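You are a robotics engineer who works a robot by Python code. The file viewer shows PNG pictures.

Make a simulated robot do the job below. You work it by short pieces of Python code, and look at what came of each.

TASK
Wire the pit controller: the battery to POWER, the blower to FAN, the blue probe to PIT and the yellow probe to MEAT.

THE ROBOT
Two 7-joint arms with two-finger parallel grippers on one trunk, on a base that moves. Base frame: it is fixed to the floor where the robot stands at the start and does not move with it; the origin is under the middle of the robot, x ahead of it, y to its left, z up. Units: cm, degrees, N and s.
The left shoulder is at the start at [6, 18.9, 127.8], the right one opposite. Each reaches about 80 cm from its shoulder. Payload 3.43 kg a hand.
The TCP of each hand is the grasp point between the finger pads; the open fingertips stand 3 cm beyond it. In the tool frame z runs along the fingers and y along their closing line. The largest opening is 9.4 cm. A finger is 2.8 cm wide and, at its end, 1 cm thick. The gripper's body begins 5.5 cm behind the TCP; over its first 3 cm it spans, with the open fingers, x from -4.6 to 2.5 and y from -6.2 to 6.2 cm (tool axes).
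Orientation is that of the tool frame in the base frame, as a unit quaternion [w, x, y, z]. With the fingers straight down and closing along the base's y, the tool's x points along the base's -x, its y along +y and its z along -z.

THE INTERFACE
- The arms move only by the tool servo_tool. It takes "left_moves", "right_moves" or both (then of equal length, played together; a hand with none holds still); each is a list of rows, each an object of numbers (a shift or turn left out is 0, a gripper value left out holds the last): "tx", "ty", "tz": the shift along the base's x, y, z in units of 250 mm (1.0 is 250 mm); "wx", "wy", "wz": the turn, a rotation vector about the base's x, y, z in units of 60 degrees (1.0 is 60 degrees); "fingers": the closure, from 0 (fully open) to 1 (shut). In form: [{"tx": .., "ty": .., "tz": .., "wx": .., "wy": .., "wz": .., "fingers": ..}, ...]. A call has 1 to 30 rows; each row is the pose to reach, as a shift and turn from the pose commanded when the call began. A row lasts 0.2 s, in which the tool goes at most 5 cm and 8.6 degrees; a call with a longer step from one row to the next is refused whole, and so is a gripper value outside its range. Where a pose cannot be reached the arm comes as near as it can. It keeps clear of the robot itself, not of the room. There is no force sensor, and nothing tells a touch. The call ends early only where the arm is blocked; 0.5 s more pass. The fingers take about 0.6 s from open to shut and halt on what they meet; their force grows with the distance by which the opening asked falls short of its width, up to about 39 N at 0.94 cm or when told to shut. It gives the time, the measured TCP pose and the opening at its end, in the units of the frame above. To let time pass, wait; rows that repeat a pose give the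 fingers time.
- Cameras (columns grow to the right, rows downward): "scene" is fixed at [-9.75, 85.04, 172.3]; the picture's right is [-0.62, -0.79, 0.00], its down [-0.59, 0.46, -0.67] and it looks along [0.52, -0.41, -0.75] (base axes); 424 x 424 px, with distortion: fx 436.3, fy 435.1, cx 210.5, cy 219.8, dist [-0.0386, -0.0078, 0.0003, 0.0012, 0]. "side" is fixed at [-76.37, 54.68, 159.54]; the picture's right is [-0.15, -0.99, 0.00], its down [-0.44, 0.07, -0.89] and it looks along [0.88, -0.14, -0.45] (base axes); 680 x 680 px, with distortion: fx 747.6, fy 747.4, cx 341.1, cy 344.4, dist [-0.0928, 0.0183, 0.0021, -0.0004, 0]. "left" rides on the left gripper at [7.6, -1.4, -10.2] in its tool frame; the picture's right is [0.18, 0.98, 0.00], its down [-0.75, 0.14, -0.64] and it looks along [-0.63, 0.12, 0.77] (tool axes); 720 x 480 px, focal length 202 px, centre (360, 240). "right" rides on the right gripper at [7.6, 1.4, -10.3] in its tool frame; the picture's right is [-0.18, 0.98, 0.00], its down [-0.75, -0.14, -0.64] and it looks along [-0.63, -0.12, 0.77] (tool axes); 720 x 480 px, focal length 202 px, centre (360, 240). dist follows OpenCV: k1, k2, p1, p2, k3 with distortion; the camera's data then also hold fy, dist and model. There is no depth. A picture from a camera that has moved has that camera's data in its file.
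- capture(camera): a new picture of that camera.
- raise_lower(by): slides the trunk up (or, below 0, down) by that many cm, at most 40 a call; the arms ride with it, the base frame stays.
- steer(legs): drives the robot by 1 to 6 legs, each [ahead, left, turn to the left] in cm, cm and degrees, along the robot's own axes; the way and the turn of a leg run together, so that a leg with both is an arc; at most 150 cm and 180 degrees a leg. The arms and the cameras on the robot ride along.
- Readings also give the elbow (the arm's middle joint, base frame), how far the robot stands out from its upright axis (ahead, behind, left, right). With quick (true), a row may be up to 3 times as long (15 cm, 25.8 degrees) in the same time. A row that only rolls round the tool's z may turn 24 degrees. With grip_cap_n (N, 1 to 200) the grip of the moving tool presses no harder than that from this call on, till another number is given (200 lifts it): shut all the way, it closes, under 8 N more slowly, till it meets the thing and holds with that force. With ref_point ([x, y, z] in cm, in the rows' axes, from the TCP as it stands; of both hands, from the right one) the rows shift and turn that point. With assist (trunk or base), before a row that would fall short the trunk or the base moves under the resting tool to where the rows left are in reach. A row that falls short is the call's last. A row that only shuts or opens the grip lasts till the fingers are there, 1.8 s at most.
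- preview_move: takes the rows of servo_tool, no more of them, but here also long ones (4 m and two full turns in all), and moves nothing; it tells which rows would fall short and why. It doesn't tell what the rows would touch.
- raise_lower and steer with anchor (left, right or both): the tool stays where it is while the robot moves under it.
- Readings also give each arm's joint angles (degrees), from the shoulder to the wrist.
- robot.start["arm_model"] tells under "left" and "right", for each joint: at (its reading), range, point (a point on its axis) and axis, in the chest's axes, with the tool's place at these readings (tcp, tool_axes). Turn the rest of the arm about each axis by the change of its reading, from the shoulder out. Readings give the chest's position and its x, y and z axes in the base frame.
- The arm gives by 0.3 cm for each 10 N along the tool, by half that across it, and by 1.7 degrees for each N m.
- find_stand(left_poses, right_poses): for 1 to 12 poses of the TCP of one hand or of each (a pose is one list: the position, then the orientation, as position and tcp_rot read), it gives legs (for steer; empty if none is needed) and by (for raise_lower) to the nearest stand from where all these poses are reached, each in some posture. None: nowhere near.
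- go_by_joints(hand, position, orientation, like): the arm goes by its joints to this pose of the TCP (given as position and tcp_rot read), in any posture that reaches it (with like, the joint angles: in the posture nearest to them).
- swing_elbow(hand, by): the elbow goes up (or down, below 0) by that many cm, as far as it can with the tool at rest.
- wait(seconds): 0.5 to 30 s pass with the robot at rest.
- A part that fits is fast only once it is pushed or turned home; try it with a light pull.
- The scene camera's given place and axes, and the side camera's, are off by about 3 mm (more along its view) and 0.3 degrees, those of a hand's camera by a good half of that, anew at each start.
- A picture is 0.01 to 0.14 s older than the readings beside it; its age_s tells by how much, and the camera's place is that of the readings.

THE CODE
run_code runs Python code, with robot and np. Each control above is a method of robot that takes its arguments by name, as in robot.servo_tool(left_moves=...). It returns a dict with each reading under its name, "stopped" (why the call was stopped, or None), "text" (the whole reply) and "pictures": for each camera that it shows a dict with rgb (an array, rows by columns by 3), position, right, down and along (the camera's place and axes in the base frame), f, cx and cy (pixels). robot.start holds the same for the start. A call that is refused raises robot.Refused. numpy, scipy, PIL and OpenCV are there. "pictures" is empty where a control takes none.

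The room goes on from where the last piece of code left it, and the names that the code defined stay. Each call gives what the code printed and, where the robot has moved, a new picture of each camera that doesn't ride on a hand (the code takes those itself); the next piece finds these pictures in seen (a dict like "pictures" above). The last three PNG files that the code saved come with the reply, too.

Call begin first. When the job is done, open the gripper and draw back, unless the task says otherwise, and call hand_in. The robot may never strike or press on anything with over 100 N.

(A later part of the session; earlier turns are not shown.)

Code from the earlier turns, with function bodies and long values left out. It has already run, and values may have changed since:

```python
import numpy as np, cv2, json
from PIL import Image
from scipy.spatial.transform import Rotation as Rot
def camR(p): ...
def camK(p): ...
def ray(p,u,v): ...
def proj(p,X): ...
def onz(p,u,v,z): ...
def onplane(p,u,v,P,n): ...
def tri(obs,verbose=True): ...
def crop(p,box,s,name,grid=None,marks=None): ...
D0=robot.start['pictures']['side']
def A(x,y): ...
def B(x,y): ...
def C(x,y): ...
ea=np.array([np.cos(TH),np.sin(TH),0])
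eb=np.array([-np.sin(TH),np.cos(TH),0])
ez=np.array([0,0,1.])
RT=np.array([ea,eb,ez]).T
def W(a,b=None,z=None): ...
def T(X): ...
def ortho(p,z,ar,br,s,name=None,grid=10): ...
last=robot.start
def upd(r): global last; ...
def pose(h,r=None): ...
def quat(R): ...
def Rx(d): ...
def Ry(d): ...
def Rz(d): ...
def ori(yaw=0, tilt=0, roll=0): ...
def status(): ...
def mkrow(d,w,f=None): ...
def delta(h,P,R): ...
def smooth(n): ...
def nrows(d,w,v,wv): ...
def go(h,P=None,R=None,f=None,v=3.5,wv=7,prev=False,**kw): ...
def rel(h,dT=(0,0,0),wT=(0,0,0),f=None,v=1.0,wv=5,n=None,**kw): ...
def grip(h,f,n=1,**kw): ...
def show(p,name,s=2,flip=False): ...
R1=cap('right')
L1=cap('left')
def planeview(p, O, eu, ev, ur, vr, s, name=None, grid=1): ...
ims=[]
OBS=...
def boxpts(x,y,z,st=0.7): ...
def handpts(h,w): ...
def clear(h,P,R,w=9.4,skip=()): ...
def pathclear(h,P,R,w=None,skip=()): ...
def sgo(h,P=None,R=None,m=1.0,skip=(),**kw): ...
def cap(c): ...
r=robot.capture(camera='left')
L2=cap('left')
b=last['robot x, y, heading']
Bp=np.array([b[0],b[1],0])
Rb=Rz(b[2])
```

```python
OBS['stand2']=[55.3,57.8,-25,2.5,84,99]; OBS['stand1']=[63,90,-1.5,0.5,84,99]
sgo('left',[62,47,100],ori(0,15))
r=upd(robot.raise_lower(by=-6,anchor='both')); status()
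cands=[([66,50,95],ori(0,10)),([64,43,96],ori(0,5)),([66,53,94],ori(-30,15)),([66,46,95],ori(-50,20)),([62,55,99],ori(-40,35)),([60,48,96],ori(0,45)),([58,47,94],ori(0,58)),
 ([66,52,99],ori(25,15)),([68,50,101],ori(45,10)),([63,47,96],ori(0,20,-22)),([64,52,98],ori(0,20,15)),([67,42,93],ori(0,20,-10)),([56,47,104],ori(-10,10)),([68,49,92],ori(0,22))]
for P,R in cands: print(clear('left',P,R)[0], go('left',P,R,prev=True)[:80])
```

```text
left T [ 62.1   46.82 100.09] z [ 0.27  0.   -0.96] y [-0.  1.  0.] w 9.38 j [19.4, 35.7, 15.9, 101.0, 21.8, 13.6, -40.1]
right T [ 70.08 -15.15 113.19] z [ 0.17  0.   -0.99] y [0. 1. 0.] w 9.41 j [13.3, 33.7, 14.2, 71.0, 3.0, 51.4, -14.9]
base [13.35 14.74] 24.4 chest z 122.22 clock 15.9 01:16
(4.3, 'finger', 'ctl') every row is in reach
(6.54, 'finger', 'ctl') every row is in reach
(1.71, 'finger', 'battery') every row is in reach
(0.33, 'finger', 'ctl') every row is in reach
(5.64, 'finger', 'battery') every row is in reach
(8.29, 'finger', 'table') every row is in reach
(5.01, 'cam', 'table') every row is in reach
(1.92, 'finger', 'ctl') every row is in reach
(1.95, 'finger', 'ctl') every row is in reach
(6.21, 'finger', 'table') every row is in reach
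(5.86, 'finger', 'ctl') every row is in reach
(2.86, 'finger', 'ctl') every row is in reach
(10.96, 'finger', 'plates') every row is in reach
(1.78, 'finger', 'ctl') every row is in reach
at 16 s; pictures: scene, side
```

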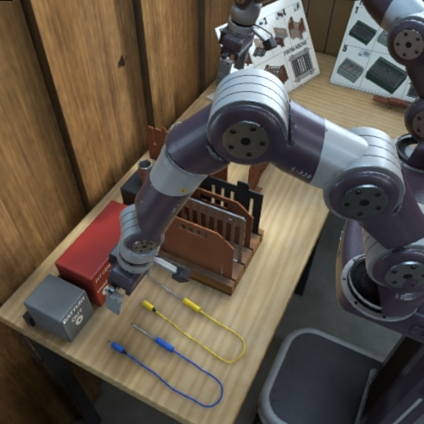

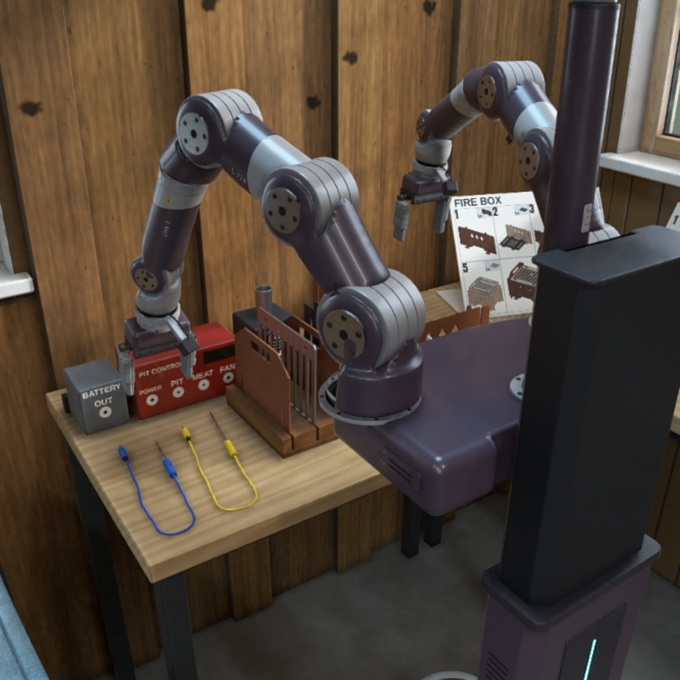

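```python
cands=[([66,50,95],ori(0,10)),([64,43,96],ori(0,5)),([64,53,94],ori(-30,12)),([62,48,95],ori(-45,12)),([62,55,101],ori(-35,15)),
 ([63,52,100],ori(25,10)),([66,50,103],ori(45,5)),([63,47,96],ori(0,10,-22)),([64,52,98],ori(0,10,15)),([66,42,93],ori(0,15,-10)),([56,47,104],ori(-10,5)),([66.5,49,92],ori(0,15)),([64,46,98],ori(0,-8))]
CL=[]
for P,R in cands:
    try: sgo('left',P,R,m=2)
    except RuntimeError as e: print(e); continue
    upd(robot.wait(seconds=0.5)); p=cap('left'); CL.append(p); Pm,Rm=pose('left')
    print(T(Pm)-P,last['left_joint angles'],(p['position']-Pm)@Rm)
ims=[cv2.resize(p['rgb'][::-1,::-1],(480,320),interpolation=cv2.INTER_AREA) for p in CL]
while len(ims)%3: ims.append(ims[0]*0)
Image.fromarray(np.vstack([np.hstack(ims[i:i+3]) for i in range(0,len(ims),3)])).save('a.png')
```

```text
[ 0.1   0.09 -0.04] [20.8, 53.0, 9.7, 83.9, 8.9, 24.2, -28.7] [  7.44  -1.33 -10.04]
[-0.22 -0.05 -0.07] [12.3, 47.4, 11.6, 91.0, 2.3, 25.2, -14.4] [  7.6   -1.24 -10.18]
[ 0.25 -0.11  0.07] [27.4, 53.1, 13.2, 80.7, 21.8, 28.1, -76.2] [  7.61  -1.35 -10.05]
[-0.13  0.05 -0.07] [23.7, 45.9, 18.0, 87.9, 26.7, 26.1, -92.8] [ 7.62 -1.21 -9.96]
[-0.08 -0.01 -0.04] [32.4, 42.5, 13.4, 85.6, 24.1, 35.2, -86.9] [  7.59  -1.17 -10.24]
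[0.13 0.05 0.08] [22.6, 41.8, 12.2, 91.4, -0.8, 24.3, 3.0] [  7.53  -1.47 -10.  ]
[-0.05 -0.02  0.02] [18.3, 45.5, 7.2, 82.4, -3.7, 40.4, 29.7] [  7.54  -1.46 -10.11]
[ 0.07  0.05 -0.05] [27.5, 48.9, 17.6, 81.5, 39.3, 40.2, -57.6] [  7.51  -1.25 -10.22]
[-0.1  -0.04  0.06] [17.3, 41.0, 20.0, 87.5, -33.2, 20.7, 11.5] [  7.58  -1.55 -10.05]
[ 0.11 -0.1   0.  ] [15.7, 48.1, 22.3, 83.8, 46.5, 18.8, -58.1] [  7.62  -1.33 -10.15]
[-0.03 -0.05  0.03] [21.3, 28.0, 14.7, 107.4, 6.0, 25.7, -36.2] [  7.73  -1.37 -10.03]
[-0.11 -0.04 -0.08] [20.2, 53.3, 17.1, 82.4, 22.4, 13.8, -41.4] [  7.59  -1.15 -10.08]
[ 0.23  0.24 -0.03] [14.6, 55.5, 5.7, 77.3, -2.9, 49.4, -12.5] [  7.61  -1.45 -10.25]
at 44 s; pictures: scene, side, a.png
```

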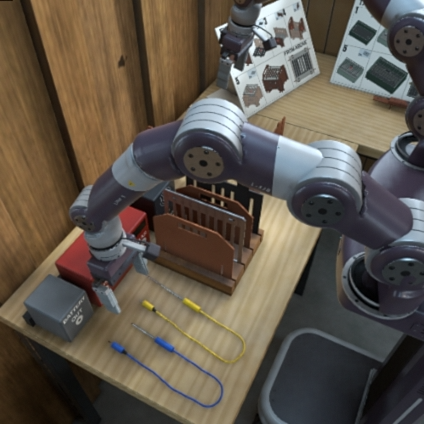

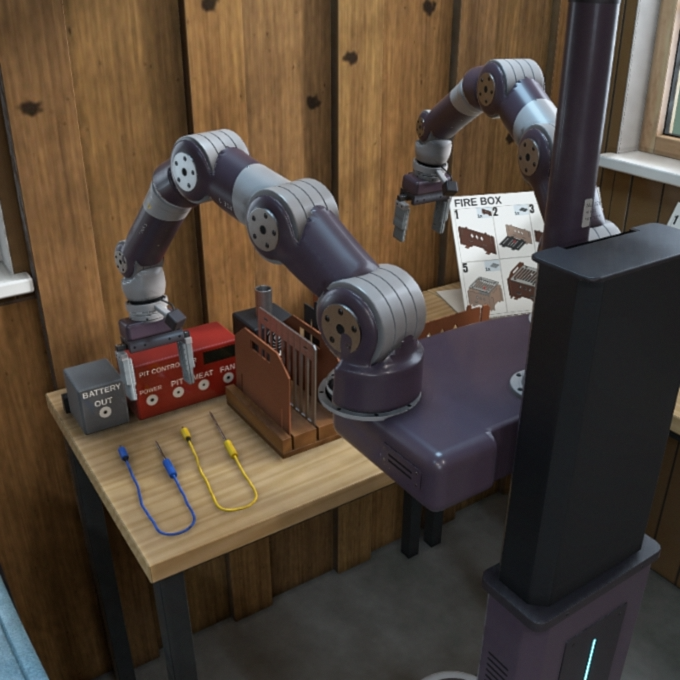

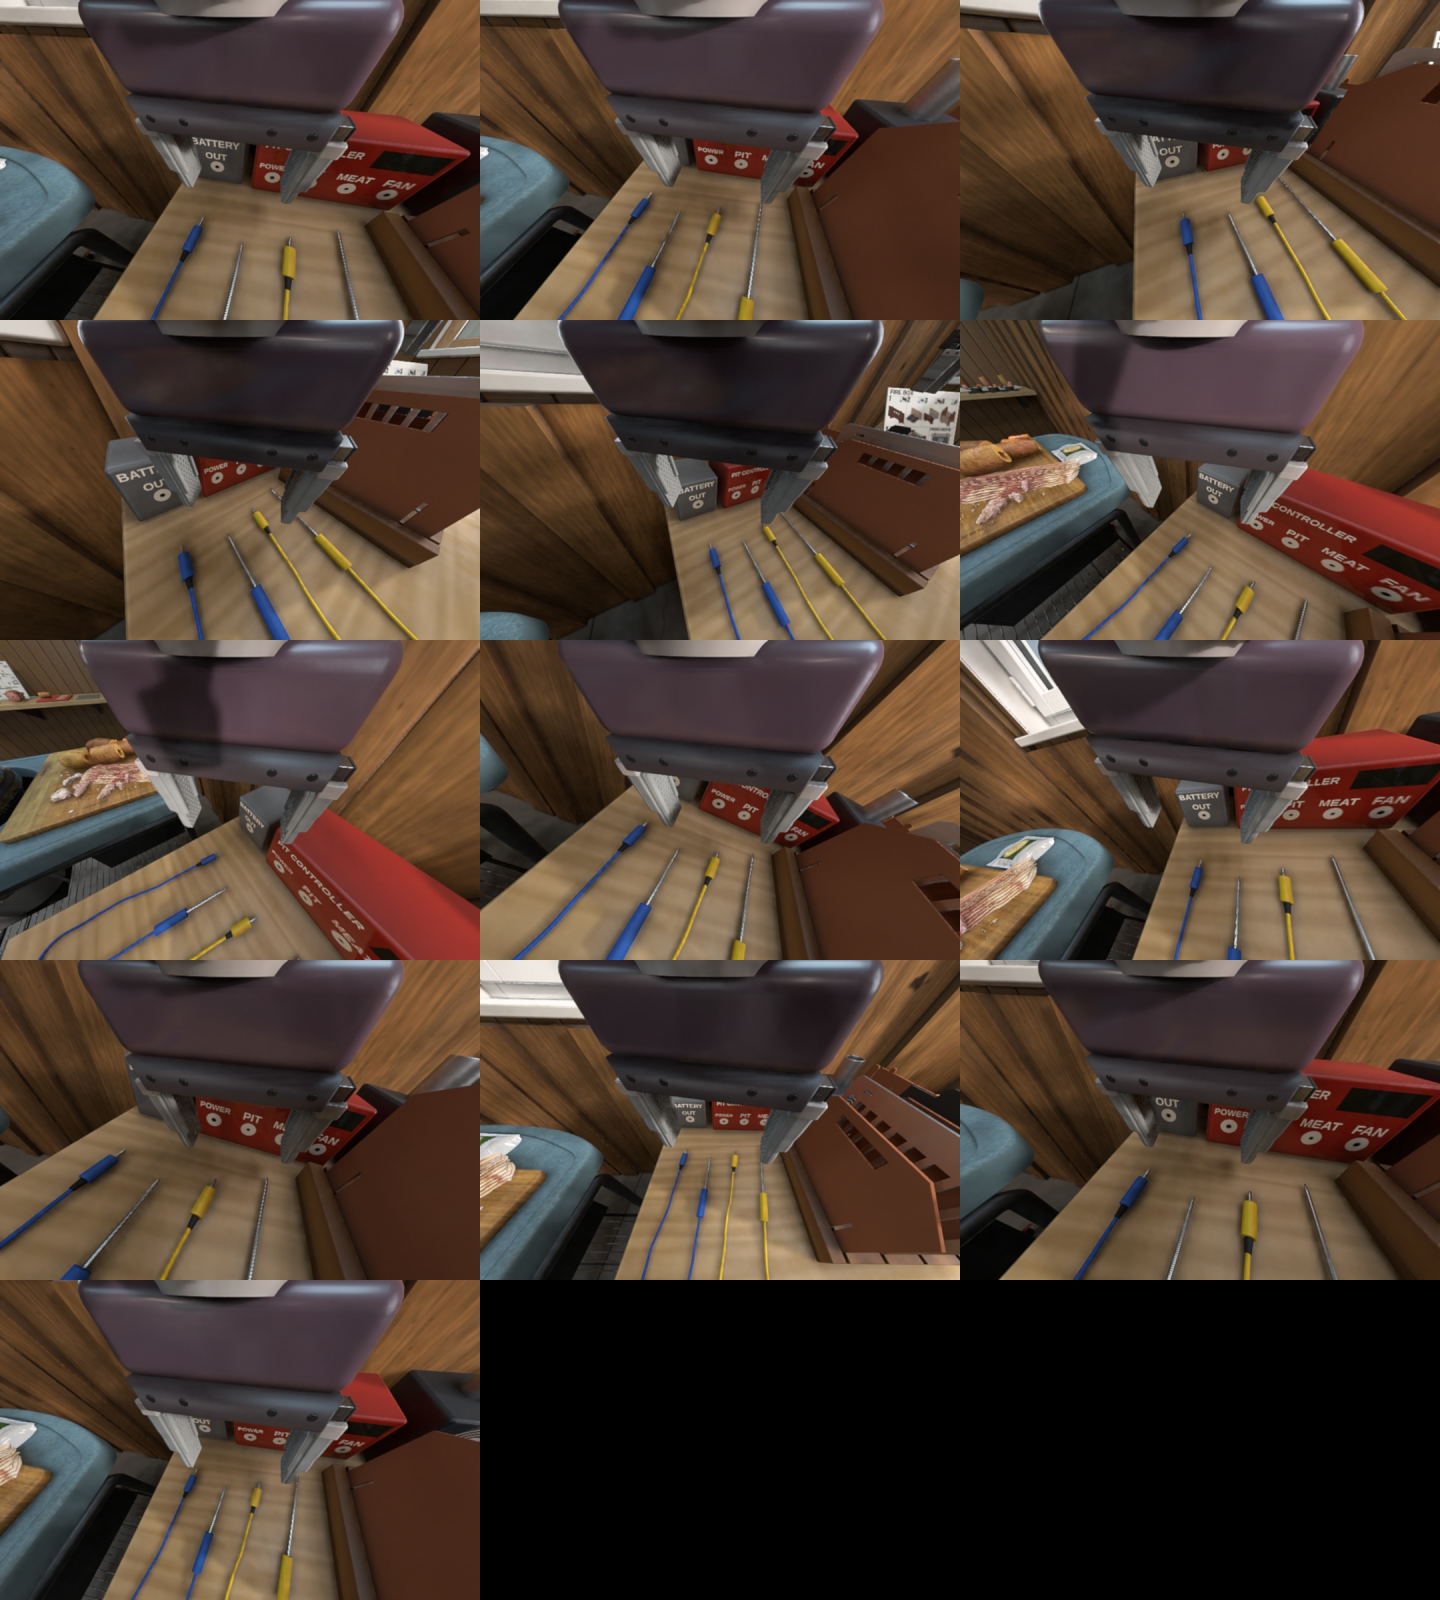

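```python
from scipy.optimize import least_squares
from scipy.ndimage import map_coordinates, gaussian_filter
J={'OUT':np.array([72.6,54.7,88.3]),'POWER':np.array([72.1,45.9,88.25]),'PIT':np.array([72.1,40.6,88.25]),'MEAT':np.array([72.1,35.3,88.25]),'FAN':np.array([72.1,30.0,88.25])}
def samp(p,X,ch=None):
    c=(X-p['position'])@camR(p).T; u=c[...,0]/c[...,2]*p['f']+p['cx']; v=c[...,1]/c[...,2]*p['f']+p['cy']
    g=p['rgb'][...,1].astype(float) if ch is None else ch
    return map_coordinates(g,[v,u],order=1,mode='nearest')
def ring(p,Jt,search=0.7,r0=1.17,minfrac=0.85,dbg=False):
    # fit of the white ring's outer edge in the face plane; returns T-frame centre on that plane, radius, rms, fraction
    g=p['rgb'][...,1].astype(float)
    th=np.linspace(0,2*np.pi,48,endpoint=False); dirs=np.stack([0*th,np.cos(th),np.sin(th)],1)
    uv=proj(p,W(Jt))
    if not(12<uv[0]<708 and 8<uv[1]<472): return None
    best=(-1e9,None)
    for db in np.arange(-search,search+.01,.1):
        for dz in np.arange(-search,search+.01,.1):
            c=Jt+[0,db,dz]; s=np.mean(np.clip(samp(p,W(c+dirs*(r0-.2)),g)-samp(p,W(c+dirs*(r0+.2)),g),-10,40))
            if s>best[0]: best=(s,c)
    c=best[1]
    for it in range(3):
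        rs=np.arange(r0-.35,r0+.351,.01); prof=samp(p,W(c+dirs[:,None,:]*rs[None,:,None]),g)
        hi=prof[:,:8].mean(1);lo=prof[:,-8:].mean(1)
        ok=(hi-lo)>max(15,0.55*np.percentile(hi-lo,75))
        fr=np.clip((prof-lo[:,None])/np.maximum(hi-lo,1)[:,None],0,1)
        re=rs[0]+fr.sum(1)*.01
        if ok.sum()<10: return None
        Q=(c+dirs*re[:,None])[ok][:,1:]
        s=least_squares(lambda x:np.r_[np.linalg.norm(Q-x[:2],axis=1)-x[2],0.5*(x[2]-r0)],[c[1],c[2],r0],loss='soft_l1',f_scale=0.02)
        c=np.array([Jt[0],s.x[0],s.x[1]])
    res=s.fun[:-1]; frac=(np.abs(res)<0.06).sum()/48
    if frac<minfrac: return None
    return c,s.x[2],float(np.sqrt(np.mean(res**2))),frac
obsL=[]
for i,p in enumerate(CL):
    for k in J:
        r=ring(p,J[k],minfrac=0.7)
        if r: obsL.append((i,k,proj(p,W(r[0])))); print(i,k,r[0],np.round(r[1:],2))
```

```text
0 OUT [72.6  54.85 88.03] [1.18 0.01 1.  ]
0 POWER [72.1  45.77 88.  ] [1.19 0.02 1.  ]
0 MEAT [72.1  35.   88.06] [1.18 0.01 1.  ]
0 FAN [72.1  29.66 88.08] [1.17 0.01 1.  ]
1 POWER [72.1  46.14 87.81] [1.21 0.01 1.  ]
1 PIT [72.1  40.67 87.82] [1.21 0.02 1.  ]
2 OUT [72.6  54.5  88.34] [1.17 0.01 1.  ]
2 POWER [72.1  45.51 88.31] [1.18 0.01 1.  ]
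3 OUT [72.6  54.77 88.21] [1.16 0.01 1.  ]
3 POWER [72.1  45.79 88.19] [1.18 0.02 1.  ]
3 PIT [72.1  40.46 88.23] [1.18 0.02 1.  ]
4 OUT [72.6  54.56 88.19] [1.17 0.02 0.96]
4 POWER [72.1  45.56 88.15] [1.18 0.02 1.  ]
4 PIT [72.1  40.24 88.15] [1.18 0.01 1.  ]
5 OUT [72.6  54.86 87.69] [1.19 0.02 1.  ]
5 PIT [72.1  40.35 87.72] [1.19 0.02 1.  ]
5 MEAT [72.1  34.96 87.76] [1.17 0.01 1.  ]
5 FAN [72.1  29.62 87.82] [1.17 0.01 1.  ]
7 POWER [72.1  45.79 88.  ] [1.2  0.01 1.  ]
7 PIT [72.1  40.41 88.01] [1.19 0.01 1.  ]
7 FAN [72.1  29.69 88.03] [1.18 0.02 1.  ]
8 OUT [72.6  54.93 87.92] [1.19 0.01 1.  ]
8 PIT [72.1  40.39 87.93] [1.19 0.02 0.85]
8 MEAT [72.1  35.   87.97] [1.18 0.01 1.  ]
8 FAN [72.1  29.64 88.  ] [1.17 0.01 1.  ]
9 POWER [72.1  46.09 87.99] [1.21 0.01 1.  ]
9 PIT [72.1  40.61 88.  ] [1.2  0.01 1.  ]
9 FAN [72.1  29.77 88.04] [1.2  0.02 0.77]
10 OUT [72.6  54.95 87.84] [1.18 0.01 1.  ]
10 POWER [72.1  45.92 87.81] [1.18 0.01 1.  ]
10 PIT [72.1  40.56 87.81] [1.19 0.01 1.  ]
11 OUT [72.6  54.99 88.13] [1.18 0.01 1.  ]
11 POWER [72.1  45.87 88.1 ] [1.19 0.01 1.  ]
11 MEAT [72.1  35.07 88.14] [1.18 0.01 1.  ]
11 FAN [72.1  29.72 88.16] [1.17 0.01 1.  ]
12 OUT [72.6  55.19 87.65] [1.2  0.02 1.  ]
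12 POWER [72.1  45.98 87.59] [1.22 0.01 1.  ]
12 PIT [72.1  40.51 87.63] [1.2  0.02 1.  ]
12 FAN [72.1 29.6 87.7] [1.2  0.02 1.  ]
at 44 s; pictures: none, as the robot has not moved
```

```python
NOM={'left':(np.array([7.58,-1.35,-10.1]),np.mean([camR(p)@pose('left',p['read'])[1] for p in CL],0))}
print(np.mean([(p['position']-pose('left',p['read'])[0])@pose('left',p['read'])[1] for p in CL],0))
def orth(M): U,S,Vt=np.linalg.svd(M); return U@Vt
NOM['left']=(np.mean([(p['position']-pose('left',p['read'])[0])@pose('left',p['read'])[1] for p in CL],0),orth(NOM['left'][1]))
print('rot diff deg',np.array([np.degrees(Rot.from_matrix(NOM['left'][1].T@camR(p)@pose('left',p['read'])[1]).as_rotvec()) for p in CL]).std(0))
def toolpose(p,wt=0.5):
    # mean of the TCP reading and the pose implied by the picture's camera data
    h=p['cam'];t,Rc=NOM[h]; P1,R1_=pose(h,p['read']); R2=camR(p).T@Rc; R=orth((1-wt)*R1_+wt*R2); P2=p['position']-R@t
    return (1-wt)*P1+wt*P2,R
def ba(pics,obs,J0,wt=0.5,sp=0.06,sr=0.1,fixJ=False):
    h=pics[0]['cam'];t0,Rc0=NOM[h];ks=list(J0);n=len(pics);tp=[toolpose(p,wt) for p in pics]
    def f(x):
        t=t0+x[:3];Rc=Rot.from_rotvec(np.radians(x[3:6])).as_matrix()@Rc0;fo=pics[0]['f']*(1+x[6]);Jx={k:W(J0[k]+x[7+3*i:10+3*i]) for i,k in enumerate(ks)}
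        e=x[7+3*len(ks):].reshape(n,6);r=[]
        Rs=[Rot.from_rotvec(np.radians(e[i,3:])).as_matrix()@tp[i][1] for i in range(n)]
        for i,k,uv in obs:
            c=Rc@(Rs[i].T@(Jx[k]-tp[i][0]-e[i,:3])-t); r+=list((c[:2]/c[2]*fo+[360,240]-uv)/0.12)
        return np.r_[r,(e[:,:3]/sp).ravel(),(e[:,3:]/sr).ravel(),x[:3]/0.25,x[3:6]/0.3,x[6]/0.003,x[7:7+3*len(ks)]/(0.02 if fixJ else 5)]
    s=least_squares(f,np.zeros(7+3*len(ks)+6*n));x=s.x;cov=np.linalg.inv(s.jac.T@s.jac);sd=np.sqrt(np.diag(cov))
    e=x[7+3*len(ks):].reshape(n,6)
    print('cost',round(s.cost,1),'px rms',np.sqrt(np.mean(s.fun[:2*len(obs)]**2))*.12,'dt',x[:3],sd[:3],'dr',x[3:6],sd[3:6],'df',round(x[6],4),'noise',e.std(0))
    Jn={k:J0[k]+x[7+3*i:10+3*i] for i,k in enumerate(ks)}
    for i,k in enumerate(ks): print(' ',k,Jn[k],sd[7+3*i:10+3*i])
    return (t0+x[:3],Rot.from_rotvec(np.radians(x[3:6])).as_matrix()@Rc0),Jn,e
for wt in(0,1,0.5): calL,Jn,e=ba(CL,obsL,J,wt)
```

```text
[  7.58  -1.33 -10.11]
rot diff deg [0.08 0.1  0.09]
cost 23.3 px rms 0.03340983898373428 dt [-0.08 -0.18 -0.23] [0.08 0.08 0.1 ] dr [0.05 0.16 0.04] [0.12 0.15 0.17] df -0.0012 noise [0.06 0.05 0.05 0.03 0.03 0.05]
  OUT [71.92 54.4  88.95] [0.06 0.06 0.12]
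  POWER [71.42 45.67 88.94] [0.06 0.07 0.12]
  PIT [71.45 40.47 88.93] [0.07 0.07 0.12]
  MEAT [71.46 35.28 88.96] [0.09 0.09 0.13]
  FAN [71.51 30.06 88.93] [0.09 0.11 0.14]
cost 15.5 px rms 0.030810392980426423 dt [-0.11 -0.11 -0.07] [0.08 0.08 0.1 ] dr [ 0.03  0.25 -0.08] [0.12 0.15 0.17] df 0.0034 noise [0.05 0.04 0.04 0.02 0.03 0.03]
  OUT [72.05 54.42 88.75] [0.06 0.06 0.12]
  POWER [71.53 45.72 88.74] [0.06 0.07 0.12]
  PIT [71.56 40.52 88.72] [0.07 0.07 0.12]
  MEAT [71.57 35.32 88.72] [0.09 0.09 0.13]
  FAN [71.6  30.11 88.7 ] [0.09 0.11 0.14]
cost 11.7 px rms 0.027146688235337356 dt [-0.1  -0.14 -0.15] [0.08 0.08 0.1 ] dr [ 0.04  0.2  -0.01] [0.12 0.15 0.17] df 0.0011 noise [0.05 0.03 0.04 0.02 0.02 0.03]
  OUT [71.99 54.42 88.85] [0.06 0.06 0.12]
  POWER [71.48 45.7  88.85] [0.06 0.07 0.12]
  PIT [71.51 40.5  88.83] [0.07 0.07 0.12]
  MEAT [71.53 35.3  88.84] [0.09 0.09 0.13]
  FAN [71.57 30.09 88.82] [0.09 0.11 0.14]
at 44 s; pictures: none, as the robot has not moved
```

```python
J=Jn; CAL={'left':calL}
NOM['right']=(np.array([7.62,1.42,-10.27]),orth(camR(R1)@pose('right')[1]))
if 'read' not in R1: R1=dict(R1,cam='right',read={k:v for k,v in last.items() if k not in('pictures','text')})
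CAL['right']=NOM['right']
def fix(p):
    P,R=toolpose(p); t,Rc=CAL[p['cam']]; q=dict(p); M=Rc@R.T
    q.update(position=P+R@t,right=M[0],down=M[1],along=M[2],tp=P,tR=R); return q
p=fix(CL[10]); 
a=ortho(p,85.0,(40,76),(24,62),24,None,2); 
ortho(fix(CL[4]),85.0,(44,76),(24,48),36,'b.png',2); Image.fromarray(a).save('a.png')
planeview(fix(CL[4]),W(0,31.9,0),-ea,-ez,(-72,-44),(-106,-83),40,'c.png',2)
```

```text
at 44 s; pictures: b.png, a.png, c.png
```

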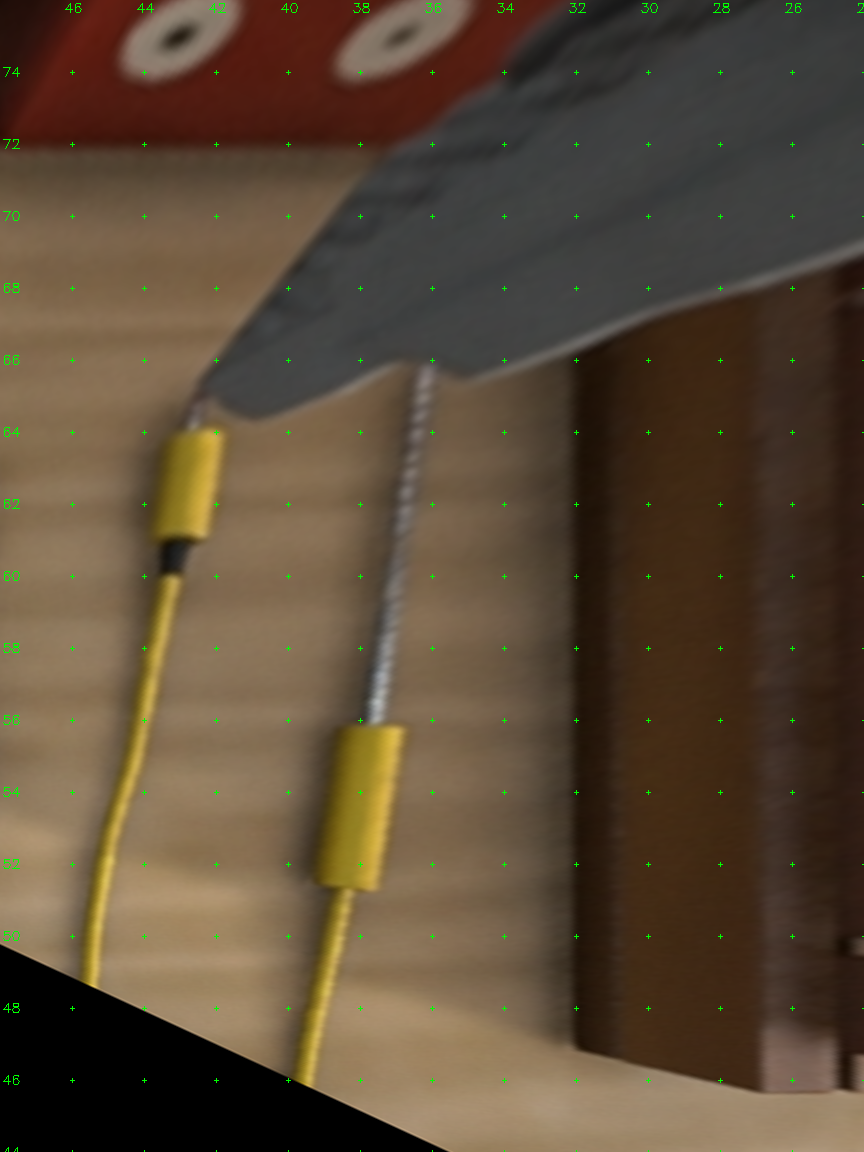

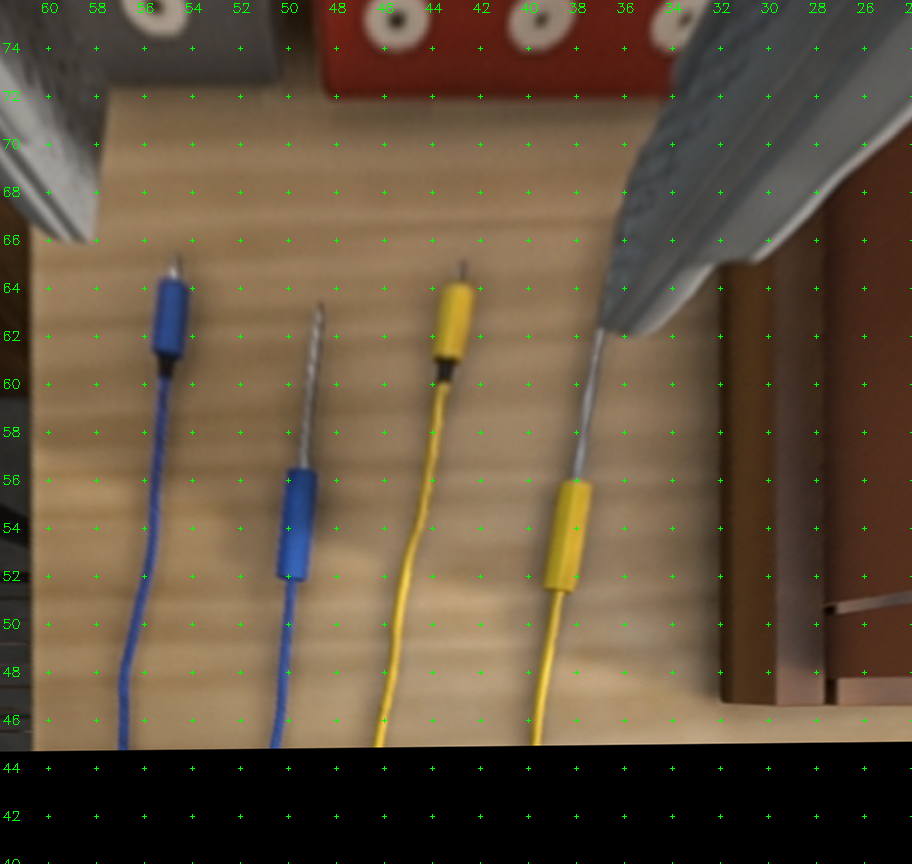

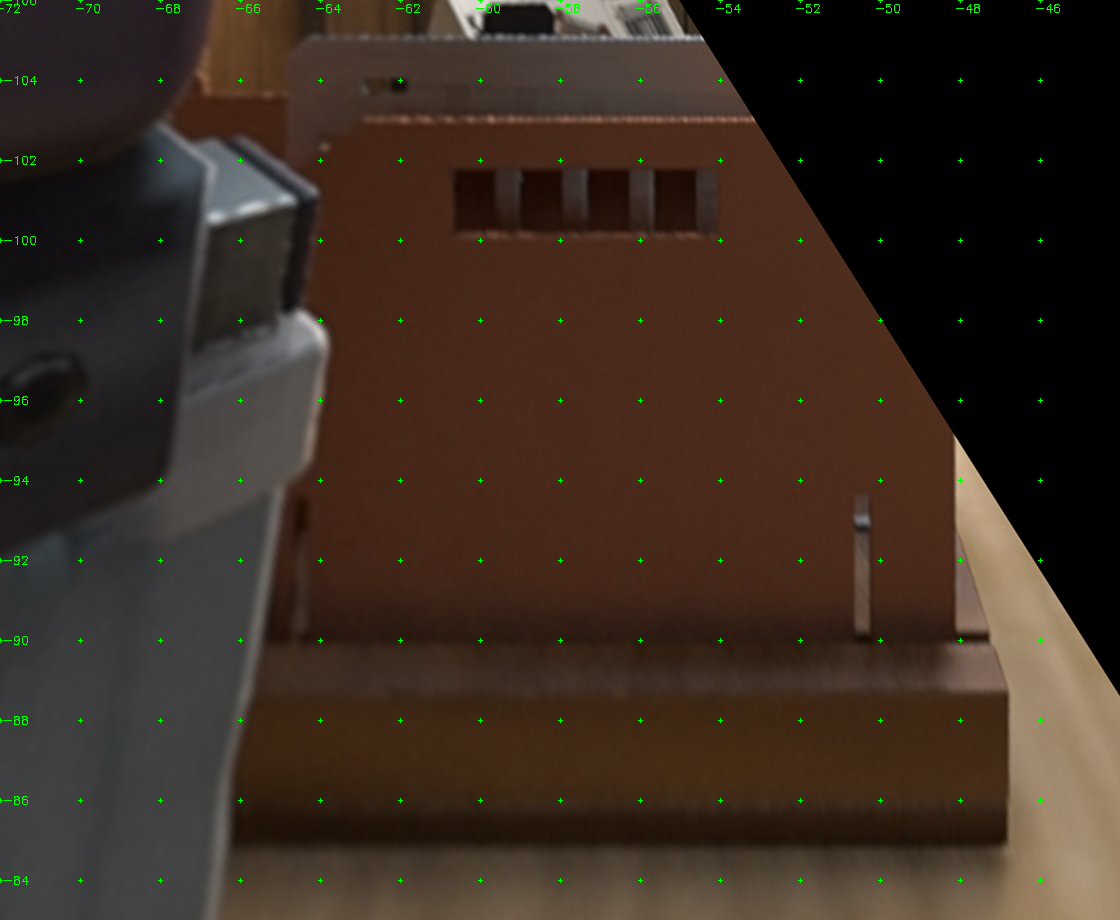

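```python
OBS.update({'table':[34.2,93,-100,61,80,85.0],'battery':[71.9,82,50.2,58.7,84,94.3],'ctl':[71.4,82,27.2,48.6,84,96.3],'blower':[71.2,82,13.8,24.2,84,97.3],'chimney':[74.3,78.4,17,21.2,96,103.8],
 'rackbase':[46.8,68.7,13,32,84,88.8],'plates':[47.6,67.8,14.7,29.9,84,104.4]})
def drive(a,b,hd=24.6,**kw):
    c=last['robot x, y, heading']; tg=W(a,b,0)-[c[0],c[1],0]; d=tg@Rz(c[2])
    legs=[[float(d[0]),float(d[1]),0]]
    if abs(hd-c[2])>1.5: legs.append([0,0,float(hd-c[2])])
    return upd(robot.steer(legs=legs,**kw))
sgo('left',[58,47,110],ori(0,10))
sgo('right',[62,-8,113],ori(0,10))
drive(4,22.5); status()
def lean(R,d): return RT@Ry(-d)@RT.T@R
RLs=lean(ori(-90,22),18); RRs=lean(ori(90,22),18)
cor=np.array([-1.4,0,3.])
def tcp_for(X,R,off): return np.array(X,float)-T(R@np.array(off))
for a in(52,36):
  for h,R,b in(('left',RLs,32),('right',RRs,13)):
    P=tcp_for([a,b,87.3],R,cor); print(h,P,clear(h,P,R,0,skip=('rackbase',)), go(h,P,R,prev=True)[:200])
```

```text
left T [ 48.12  55.11 110.19] z [ 0.18  0.   -0.98] y [-0.  1.  0.] w 9.38 j [20.8, 21.5, 11.2, 107.9, 7.4, 29.8, -27.0]
right T [ 52.5    0.2  113.19] z [ 0.18 -0.   -0.98] y [-0.  1. -0.] w 9.41 j [5.6, 15.0, 22.8, 93.4, 1.5, 38.7, -6.6]
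base [ 3.75 22.7 ] 24.7 chest z 122.8 clock 48.4 01:18
left [51.3  34.42 89.45] [(0.99, 'finger', 'table'), (2.1, 'finger', 'plates'), (2.32, 'body', 'plates')] every row is in reach
right [51.3  10.58 89.45] [(0.78, 'body', 'stand2'), (0.99, 'finger', 'table'), (1.7, 'finger', 'plates')] every row is in reach
left [35.3  34.42 89.45] [(0.99, 'finger', 'table'), (8.05, 'body', 'table'), (8.2, 'cam', 'table')] left hand would fall short: row 13, 14, 15, 16, 17 (row 13: joint 2, 3, 7 at its end (1 is at the shoulder); short by 1.1 cm and 3.0 degrees; another posture of the arm reaches the last pose; with ass
right [35.3  10.58 89.45] [(0.99, 'finger', 'table'), (8.05, 'body', 'table'), (8.2, 'cam', 'table')] right hand would fall short: row 14, 15, 16, 17 (row 14: joint 2, 3, 7 at its end (1 is at the shoulder); short by 1.9 cm and 6.0 degrees; another posture of the arm reaches the last pose; with assist
at 48 s; pictures: scene, side
```

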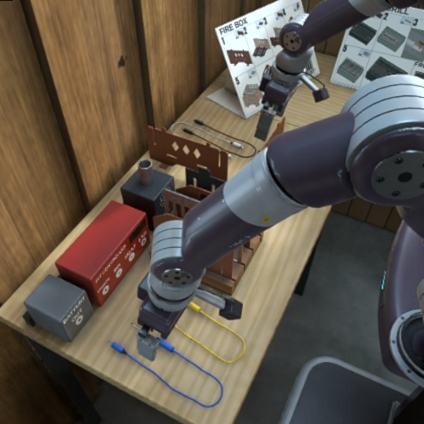

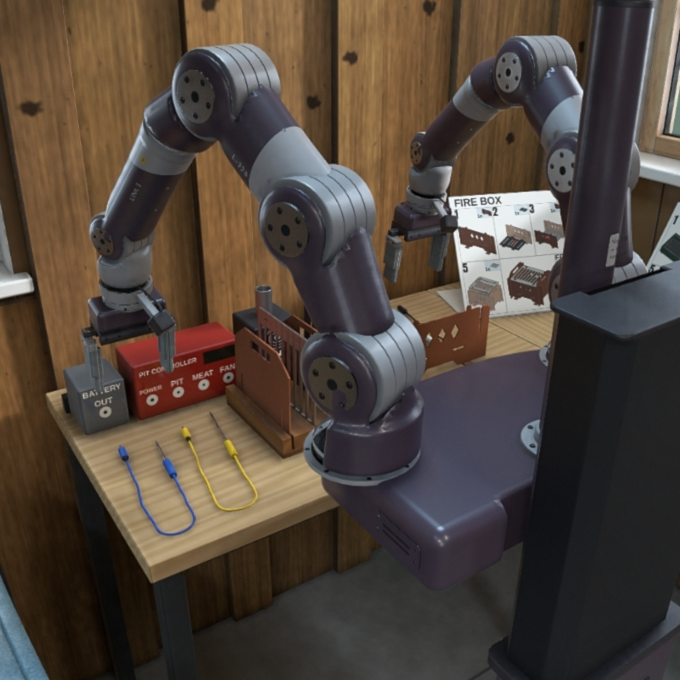

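```python
print(go('left',[35,62,118],ori(100,10),prev=True))
sgo('left',[35,62,118],ori(100,10)); status()
p=cap('left'); show(p,'a.png',2,True); ortho(p,0,(-70,60),(-20,130),7,'b.png')
```

```text
every row is in reach
left T [ 35.12  61.72 117.93] z [-0.03  0.17 -0.98] y [-0.98 -0.18 -0.  ] w 9.38 j [32.6, 3.8, 9.5, 117.5, -12.9, 45.7, 76.1]
right T [ 52.69   0.23 113.11] z [ 0.17  0.   -0.98] y [-0.  1.  0.] w 9.41 j [5.6, 15.2, 22.7, 93.2, 1.5, 38.8, -6.6]
base [ 3.76 22.7 ] 24.7 chest z 122.89 clock 52.4 01:18
at 52 s; pictures: scene, side, a.png, b.png
```

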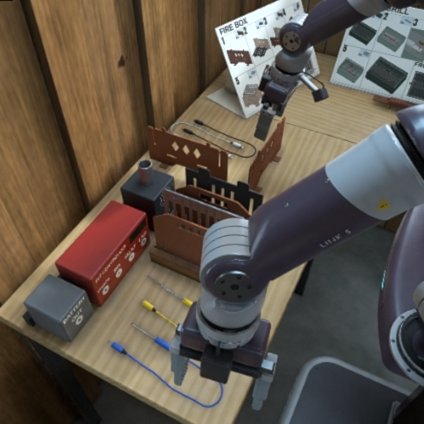

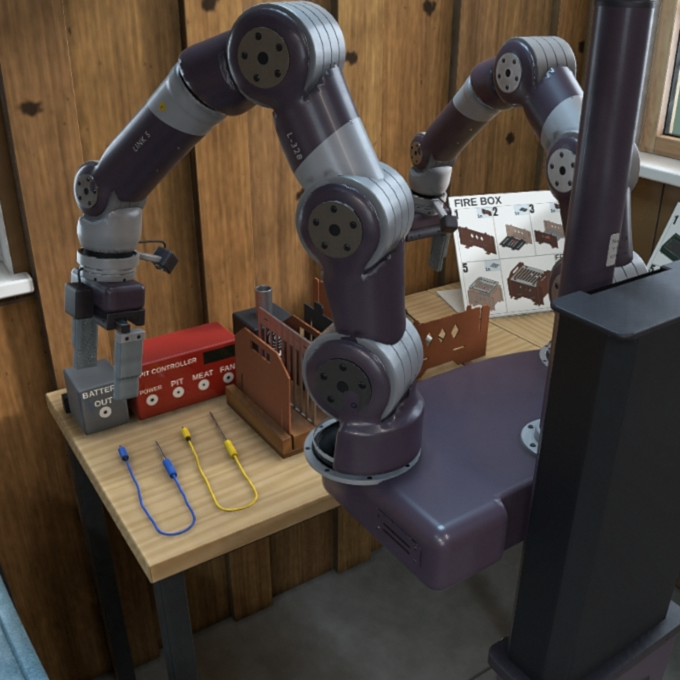

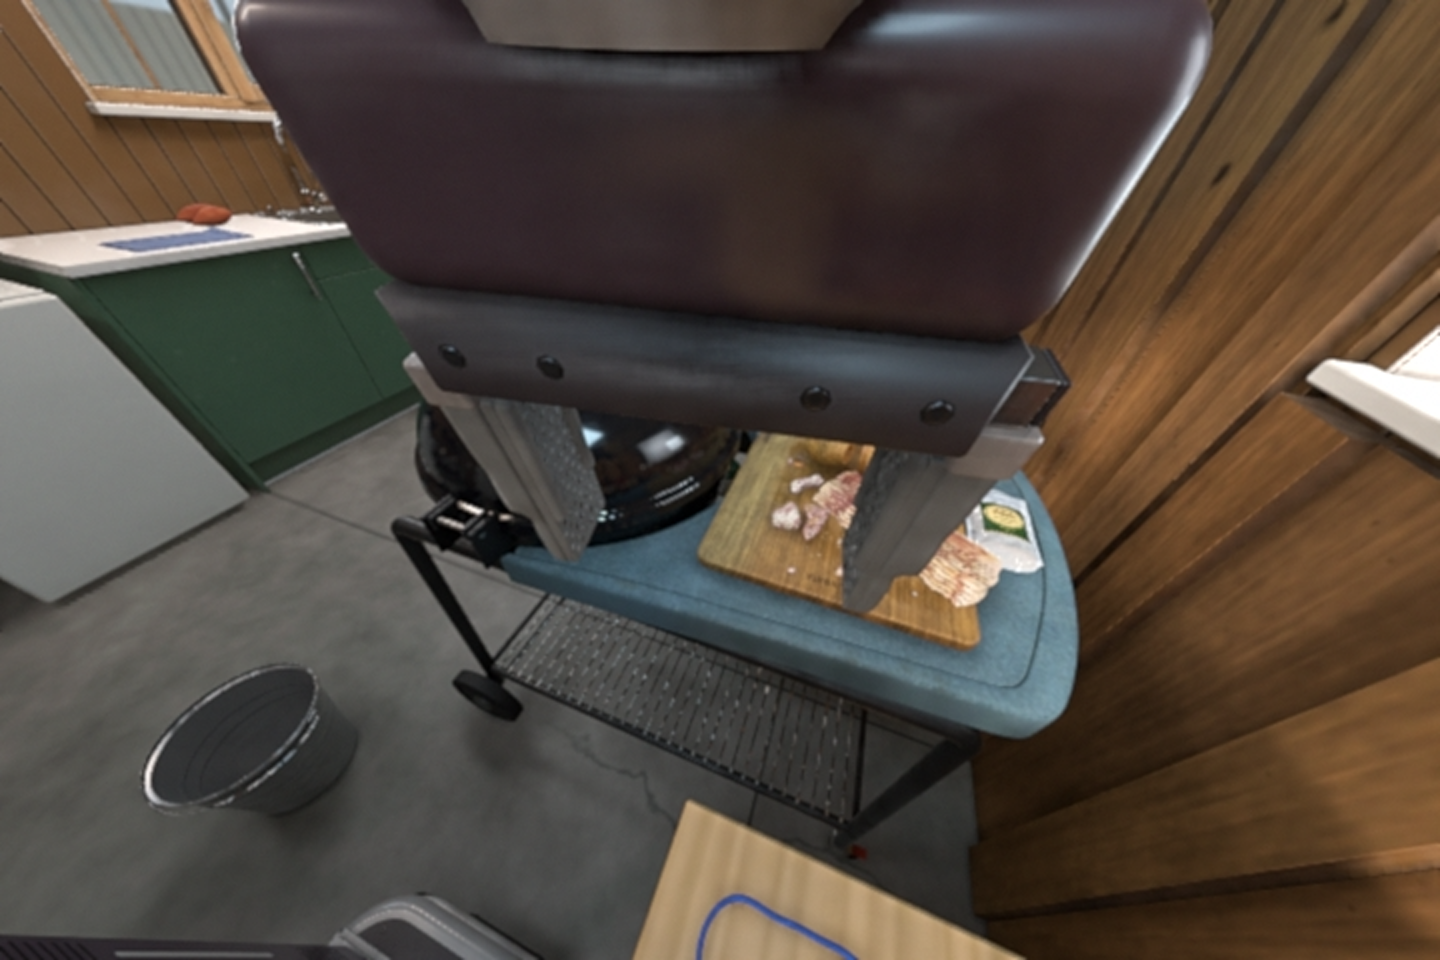

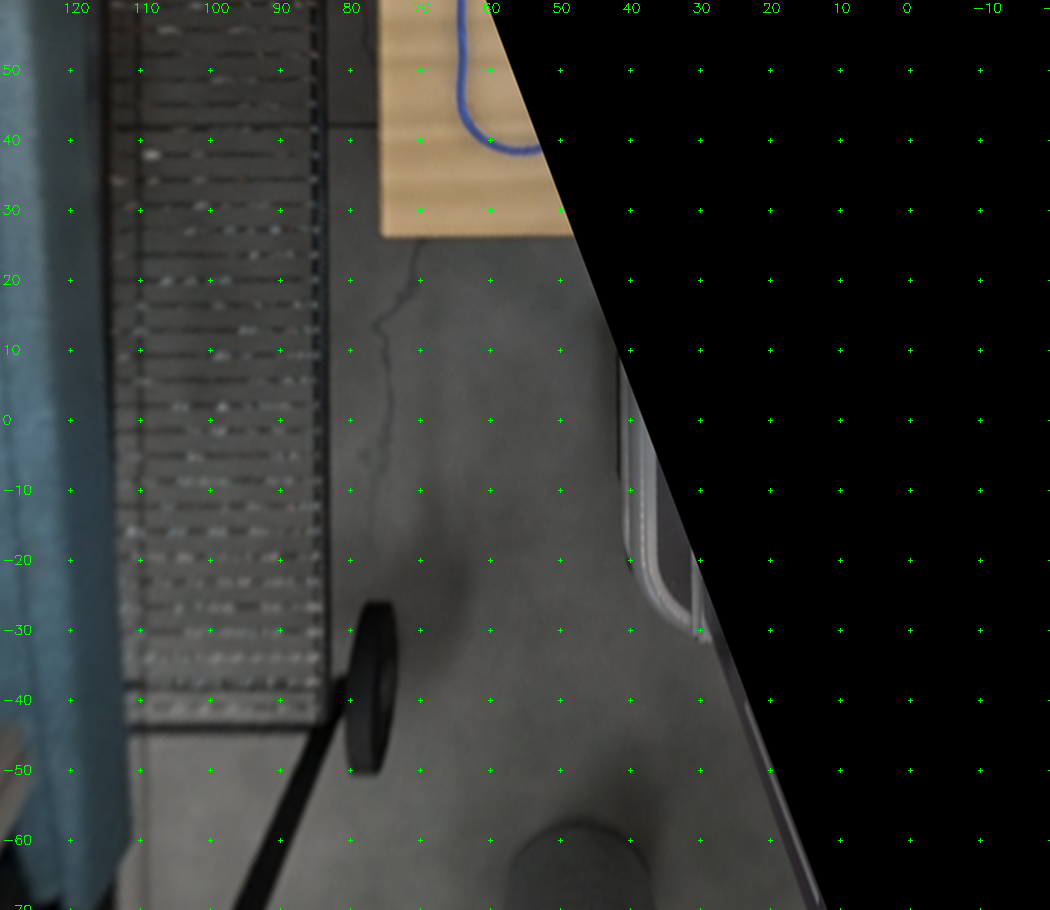

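```python
sgo('left',[48,48,112],ori(0,10))
drive(-3,22.5); status()
RLs=lean(ori(-90,22),8); RRs=lean(ori(90,21),10)
for a in(50.5,34.5):
  for h,R,b in(('left',RLs,32),('right',RRs,13)):
    P=tcp_for([a,b,87.3],R,cor); print(h,P,clear(h,P,R,0,skip=('rackbase',)), go(h,P,R,prev=True)[:300])
```

```text
left T [ 41.21  47.64 111.9 ] z [ 0.17  0.   -0.99] y [0. 1. 0.] w 9.38 j [10.3, 15.6, 13.1, 110.5, 3.4, 31.1, -13.3]
right T [ 46.    -0.23 113.14] z [ 0.17  0.   -0.98] y [-0.  1.  0.] w 9.41 j [5.6, 15.3, 22.7, 93.1, 1.5, 38.8, -6.6]
base [-3.11 21.77] 24.8 chest z 122.86 clock 58.3 01:19
left [50.19 34.42 89.54] [(1.12, 'finger', 'table'), (2.1, 'finger', 'plates'), (2.32, 'body', 'plates')] every row is in reach
right [50.1  10.62 89.56] [(0.87, 'body', 'stand2'), (1.14, 'finger', 'table'), (1.7, 'finger', 'plates')] every row is in reach
left [34.19 34.42 89.54] [(1.19, 'finger', 'table'), (8.54, 'body', 'plates'), (8.66, 'body', 'table')] every row is in reach
right [34.1  10.62 89.56] [(1.23, 'finger', 'table'), (8.75, 'body', 'plates'), (8.75, 'body', 'table')] every row is in reach
at 58 s; pictures: scene, side
```

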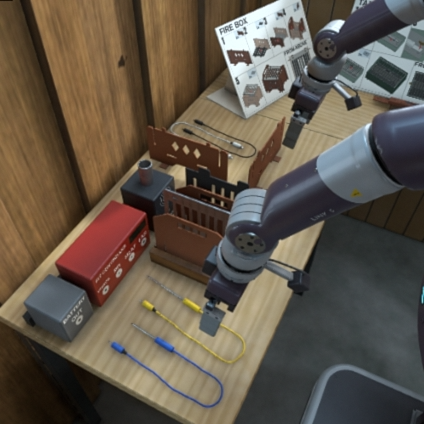

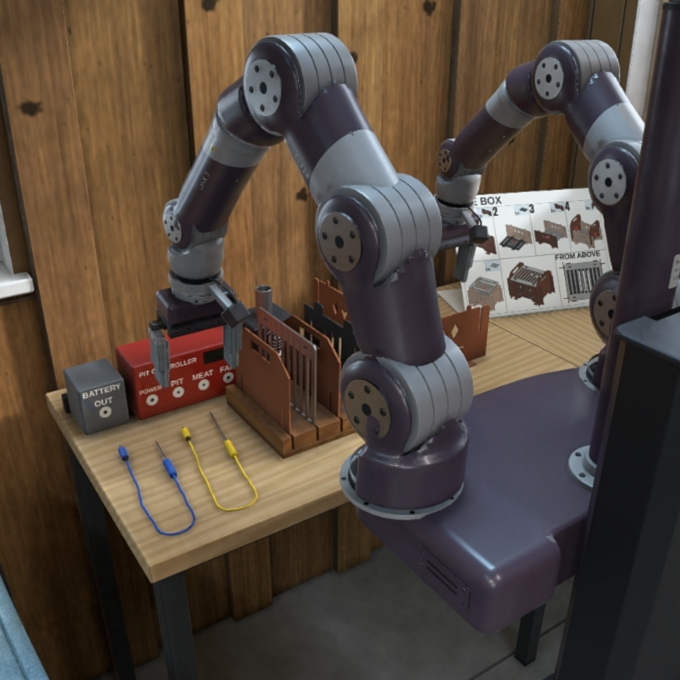

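```python
PL=tcp_for([50.2,32,87.3],RLs,cor); PR=tcp_for([50.2,13,87.3],RRs,cor)
sgo('left',PL+[-6,5,12],RLs); sgo('right',PR+[-8,-4,14],RRs)
sgo('left',PL+[-2,3,4],RLs); sgo('right',PR+[-5,-3,4],RRs); status()
upd(robot.wait(seconds=0.5))
pL=fix(cap('left')); pR=fix(cap('right'))
show(pR,'a.png',2,True)
a=ortho(pR,85.0,(42,70),(2,18),36,None,2); b=ortho(pR,88.75,(42,70),(2,18),36,None,2); Image.fromarray(np.hstack([a,b])).save('b.png')
a=ortho(pL,85.0,(42,70),(27,43),36,None,2); b=ortho(pL,88.75,(42,70),(27,43),36,None,2); Image.fromarray(np.hstack([a,b])).save('c.png')
```

```text
left T [47.55 37.44 93.6 ] z [ 0.13 -0.37 -0.92] y [ 0.99 -0.    0.14] w 9.38 j [4.9, 40.1, 37.5, 75.4, 49.0, 30.4, -140.4]
right T [44.62  7.86 93.69] z [ 0.17  0.35 -0.92] y [-0.98 -0.   -0.18] w 9.41 j [4.7, 25.8, 57.8, 70.5, 52.7, 27.3, -144.4]
base [-3.08 21.77] 24.8 chest z 122.83 clock 68.7 01:19
at 69 s; pictures: scene, side, a.png, b.png, c.png
```

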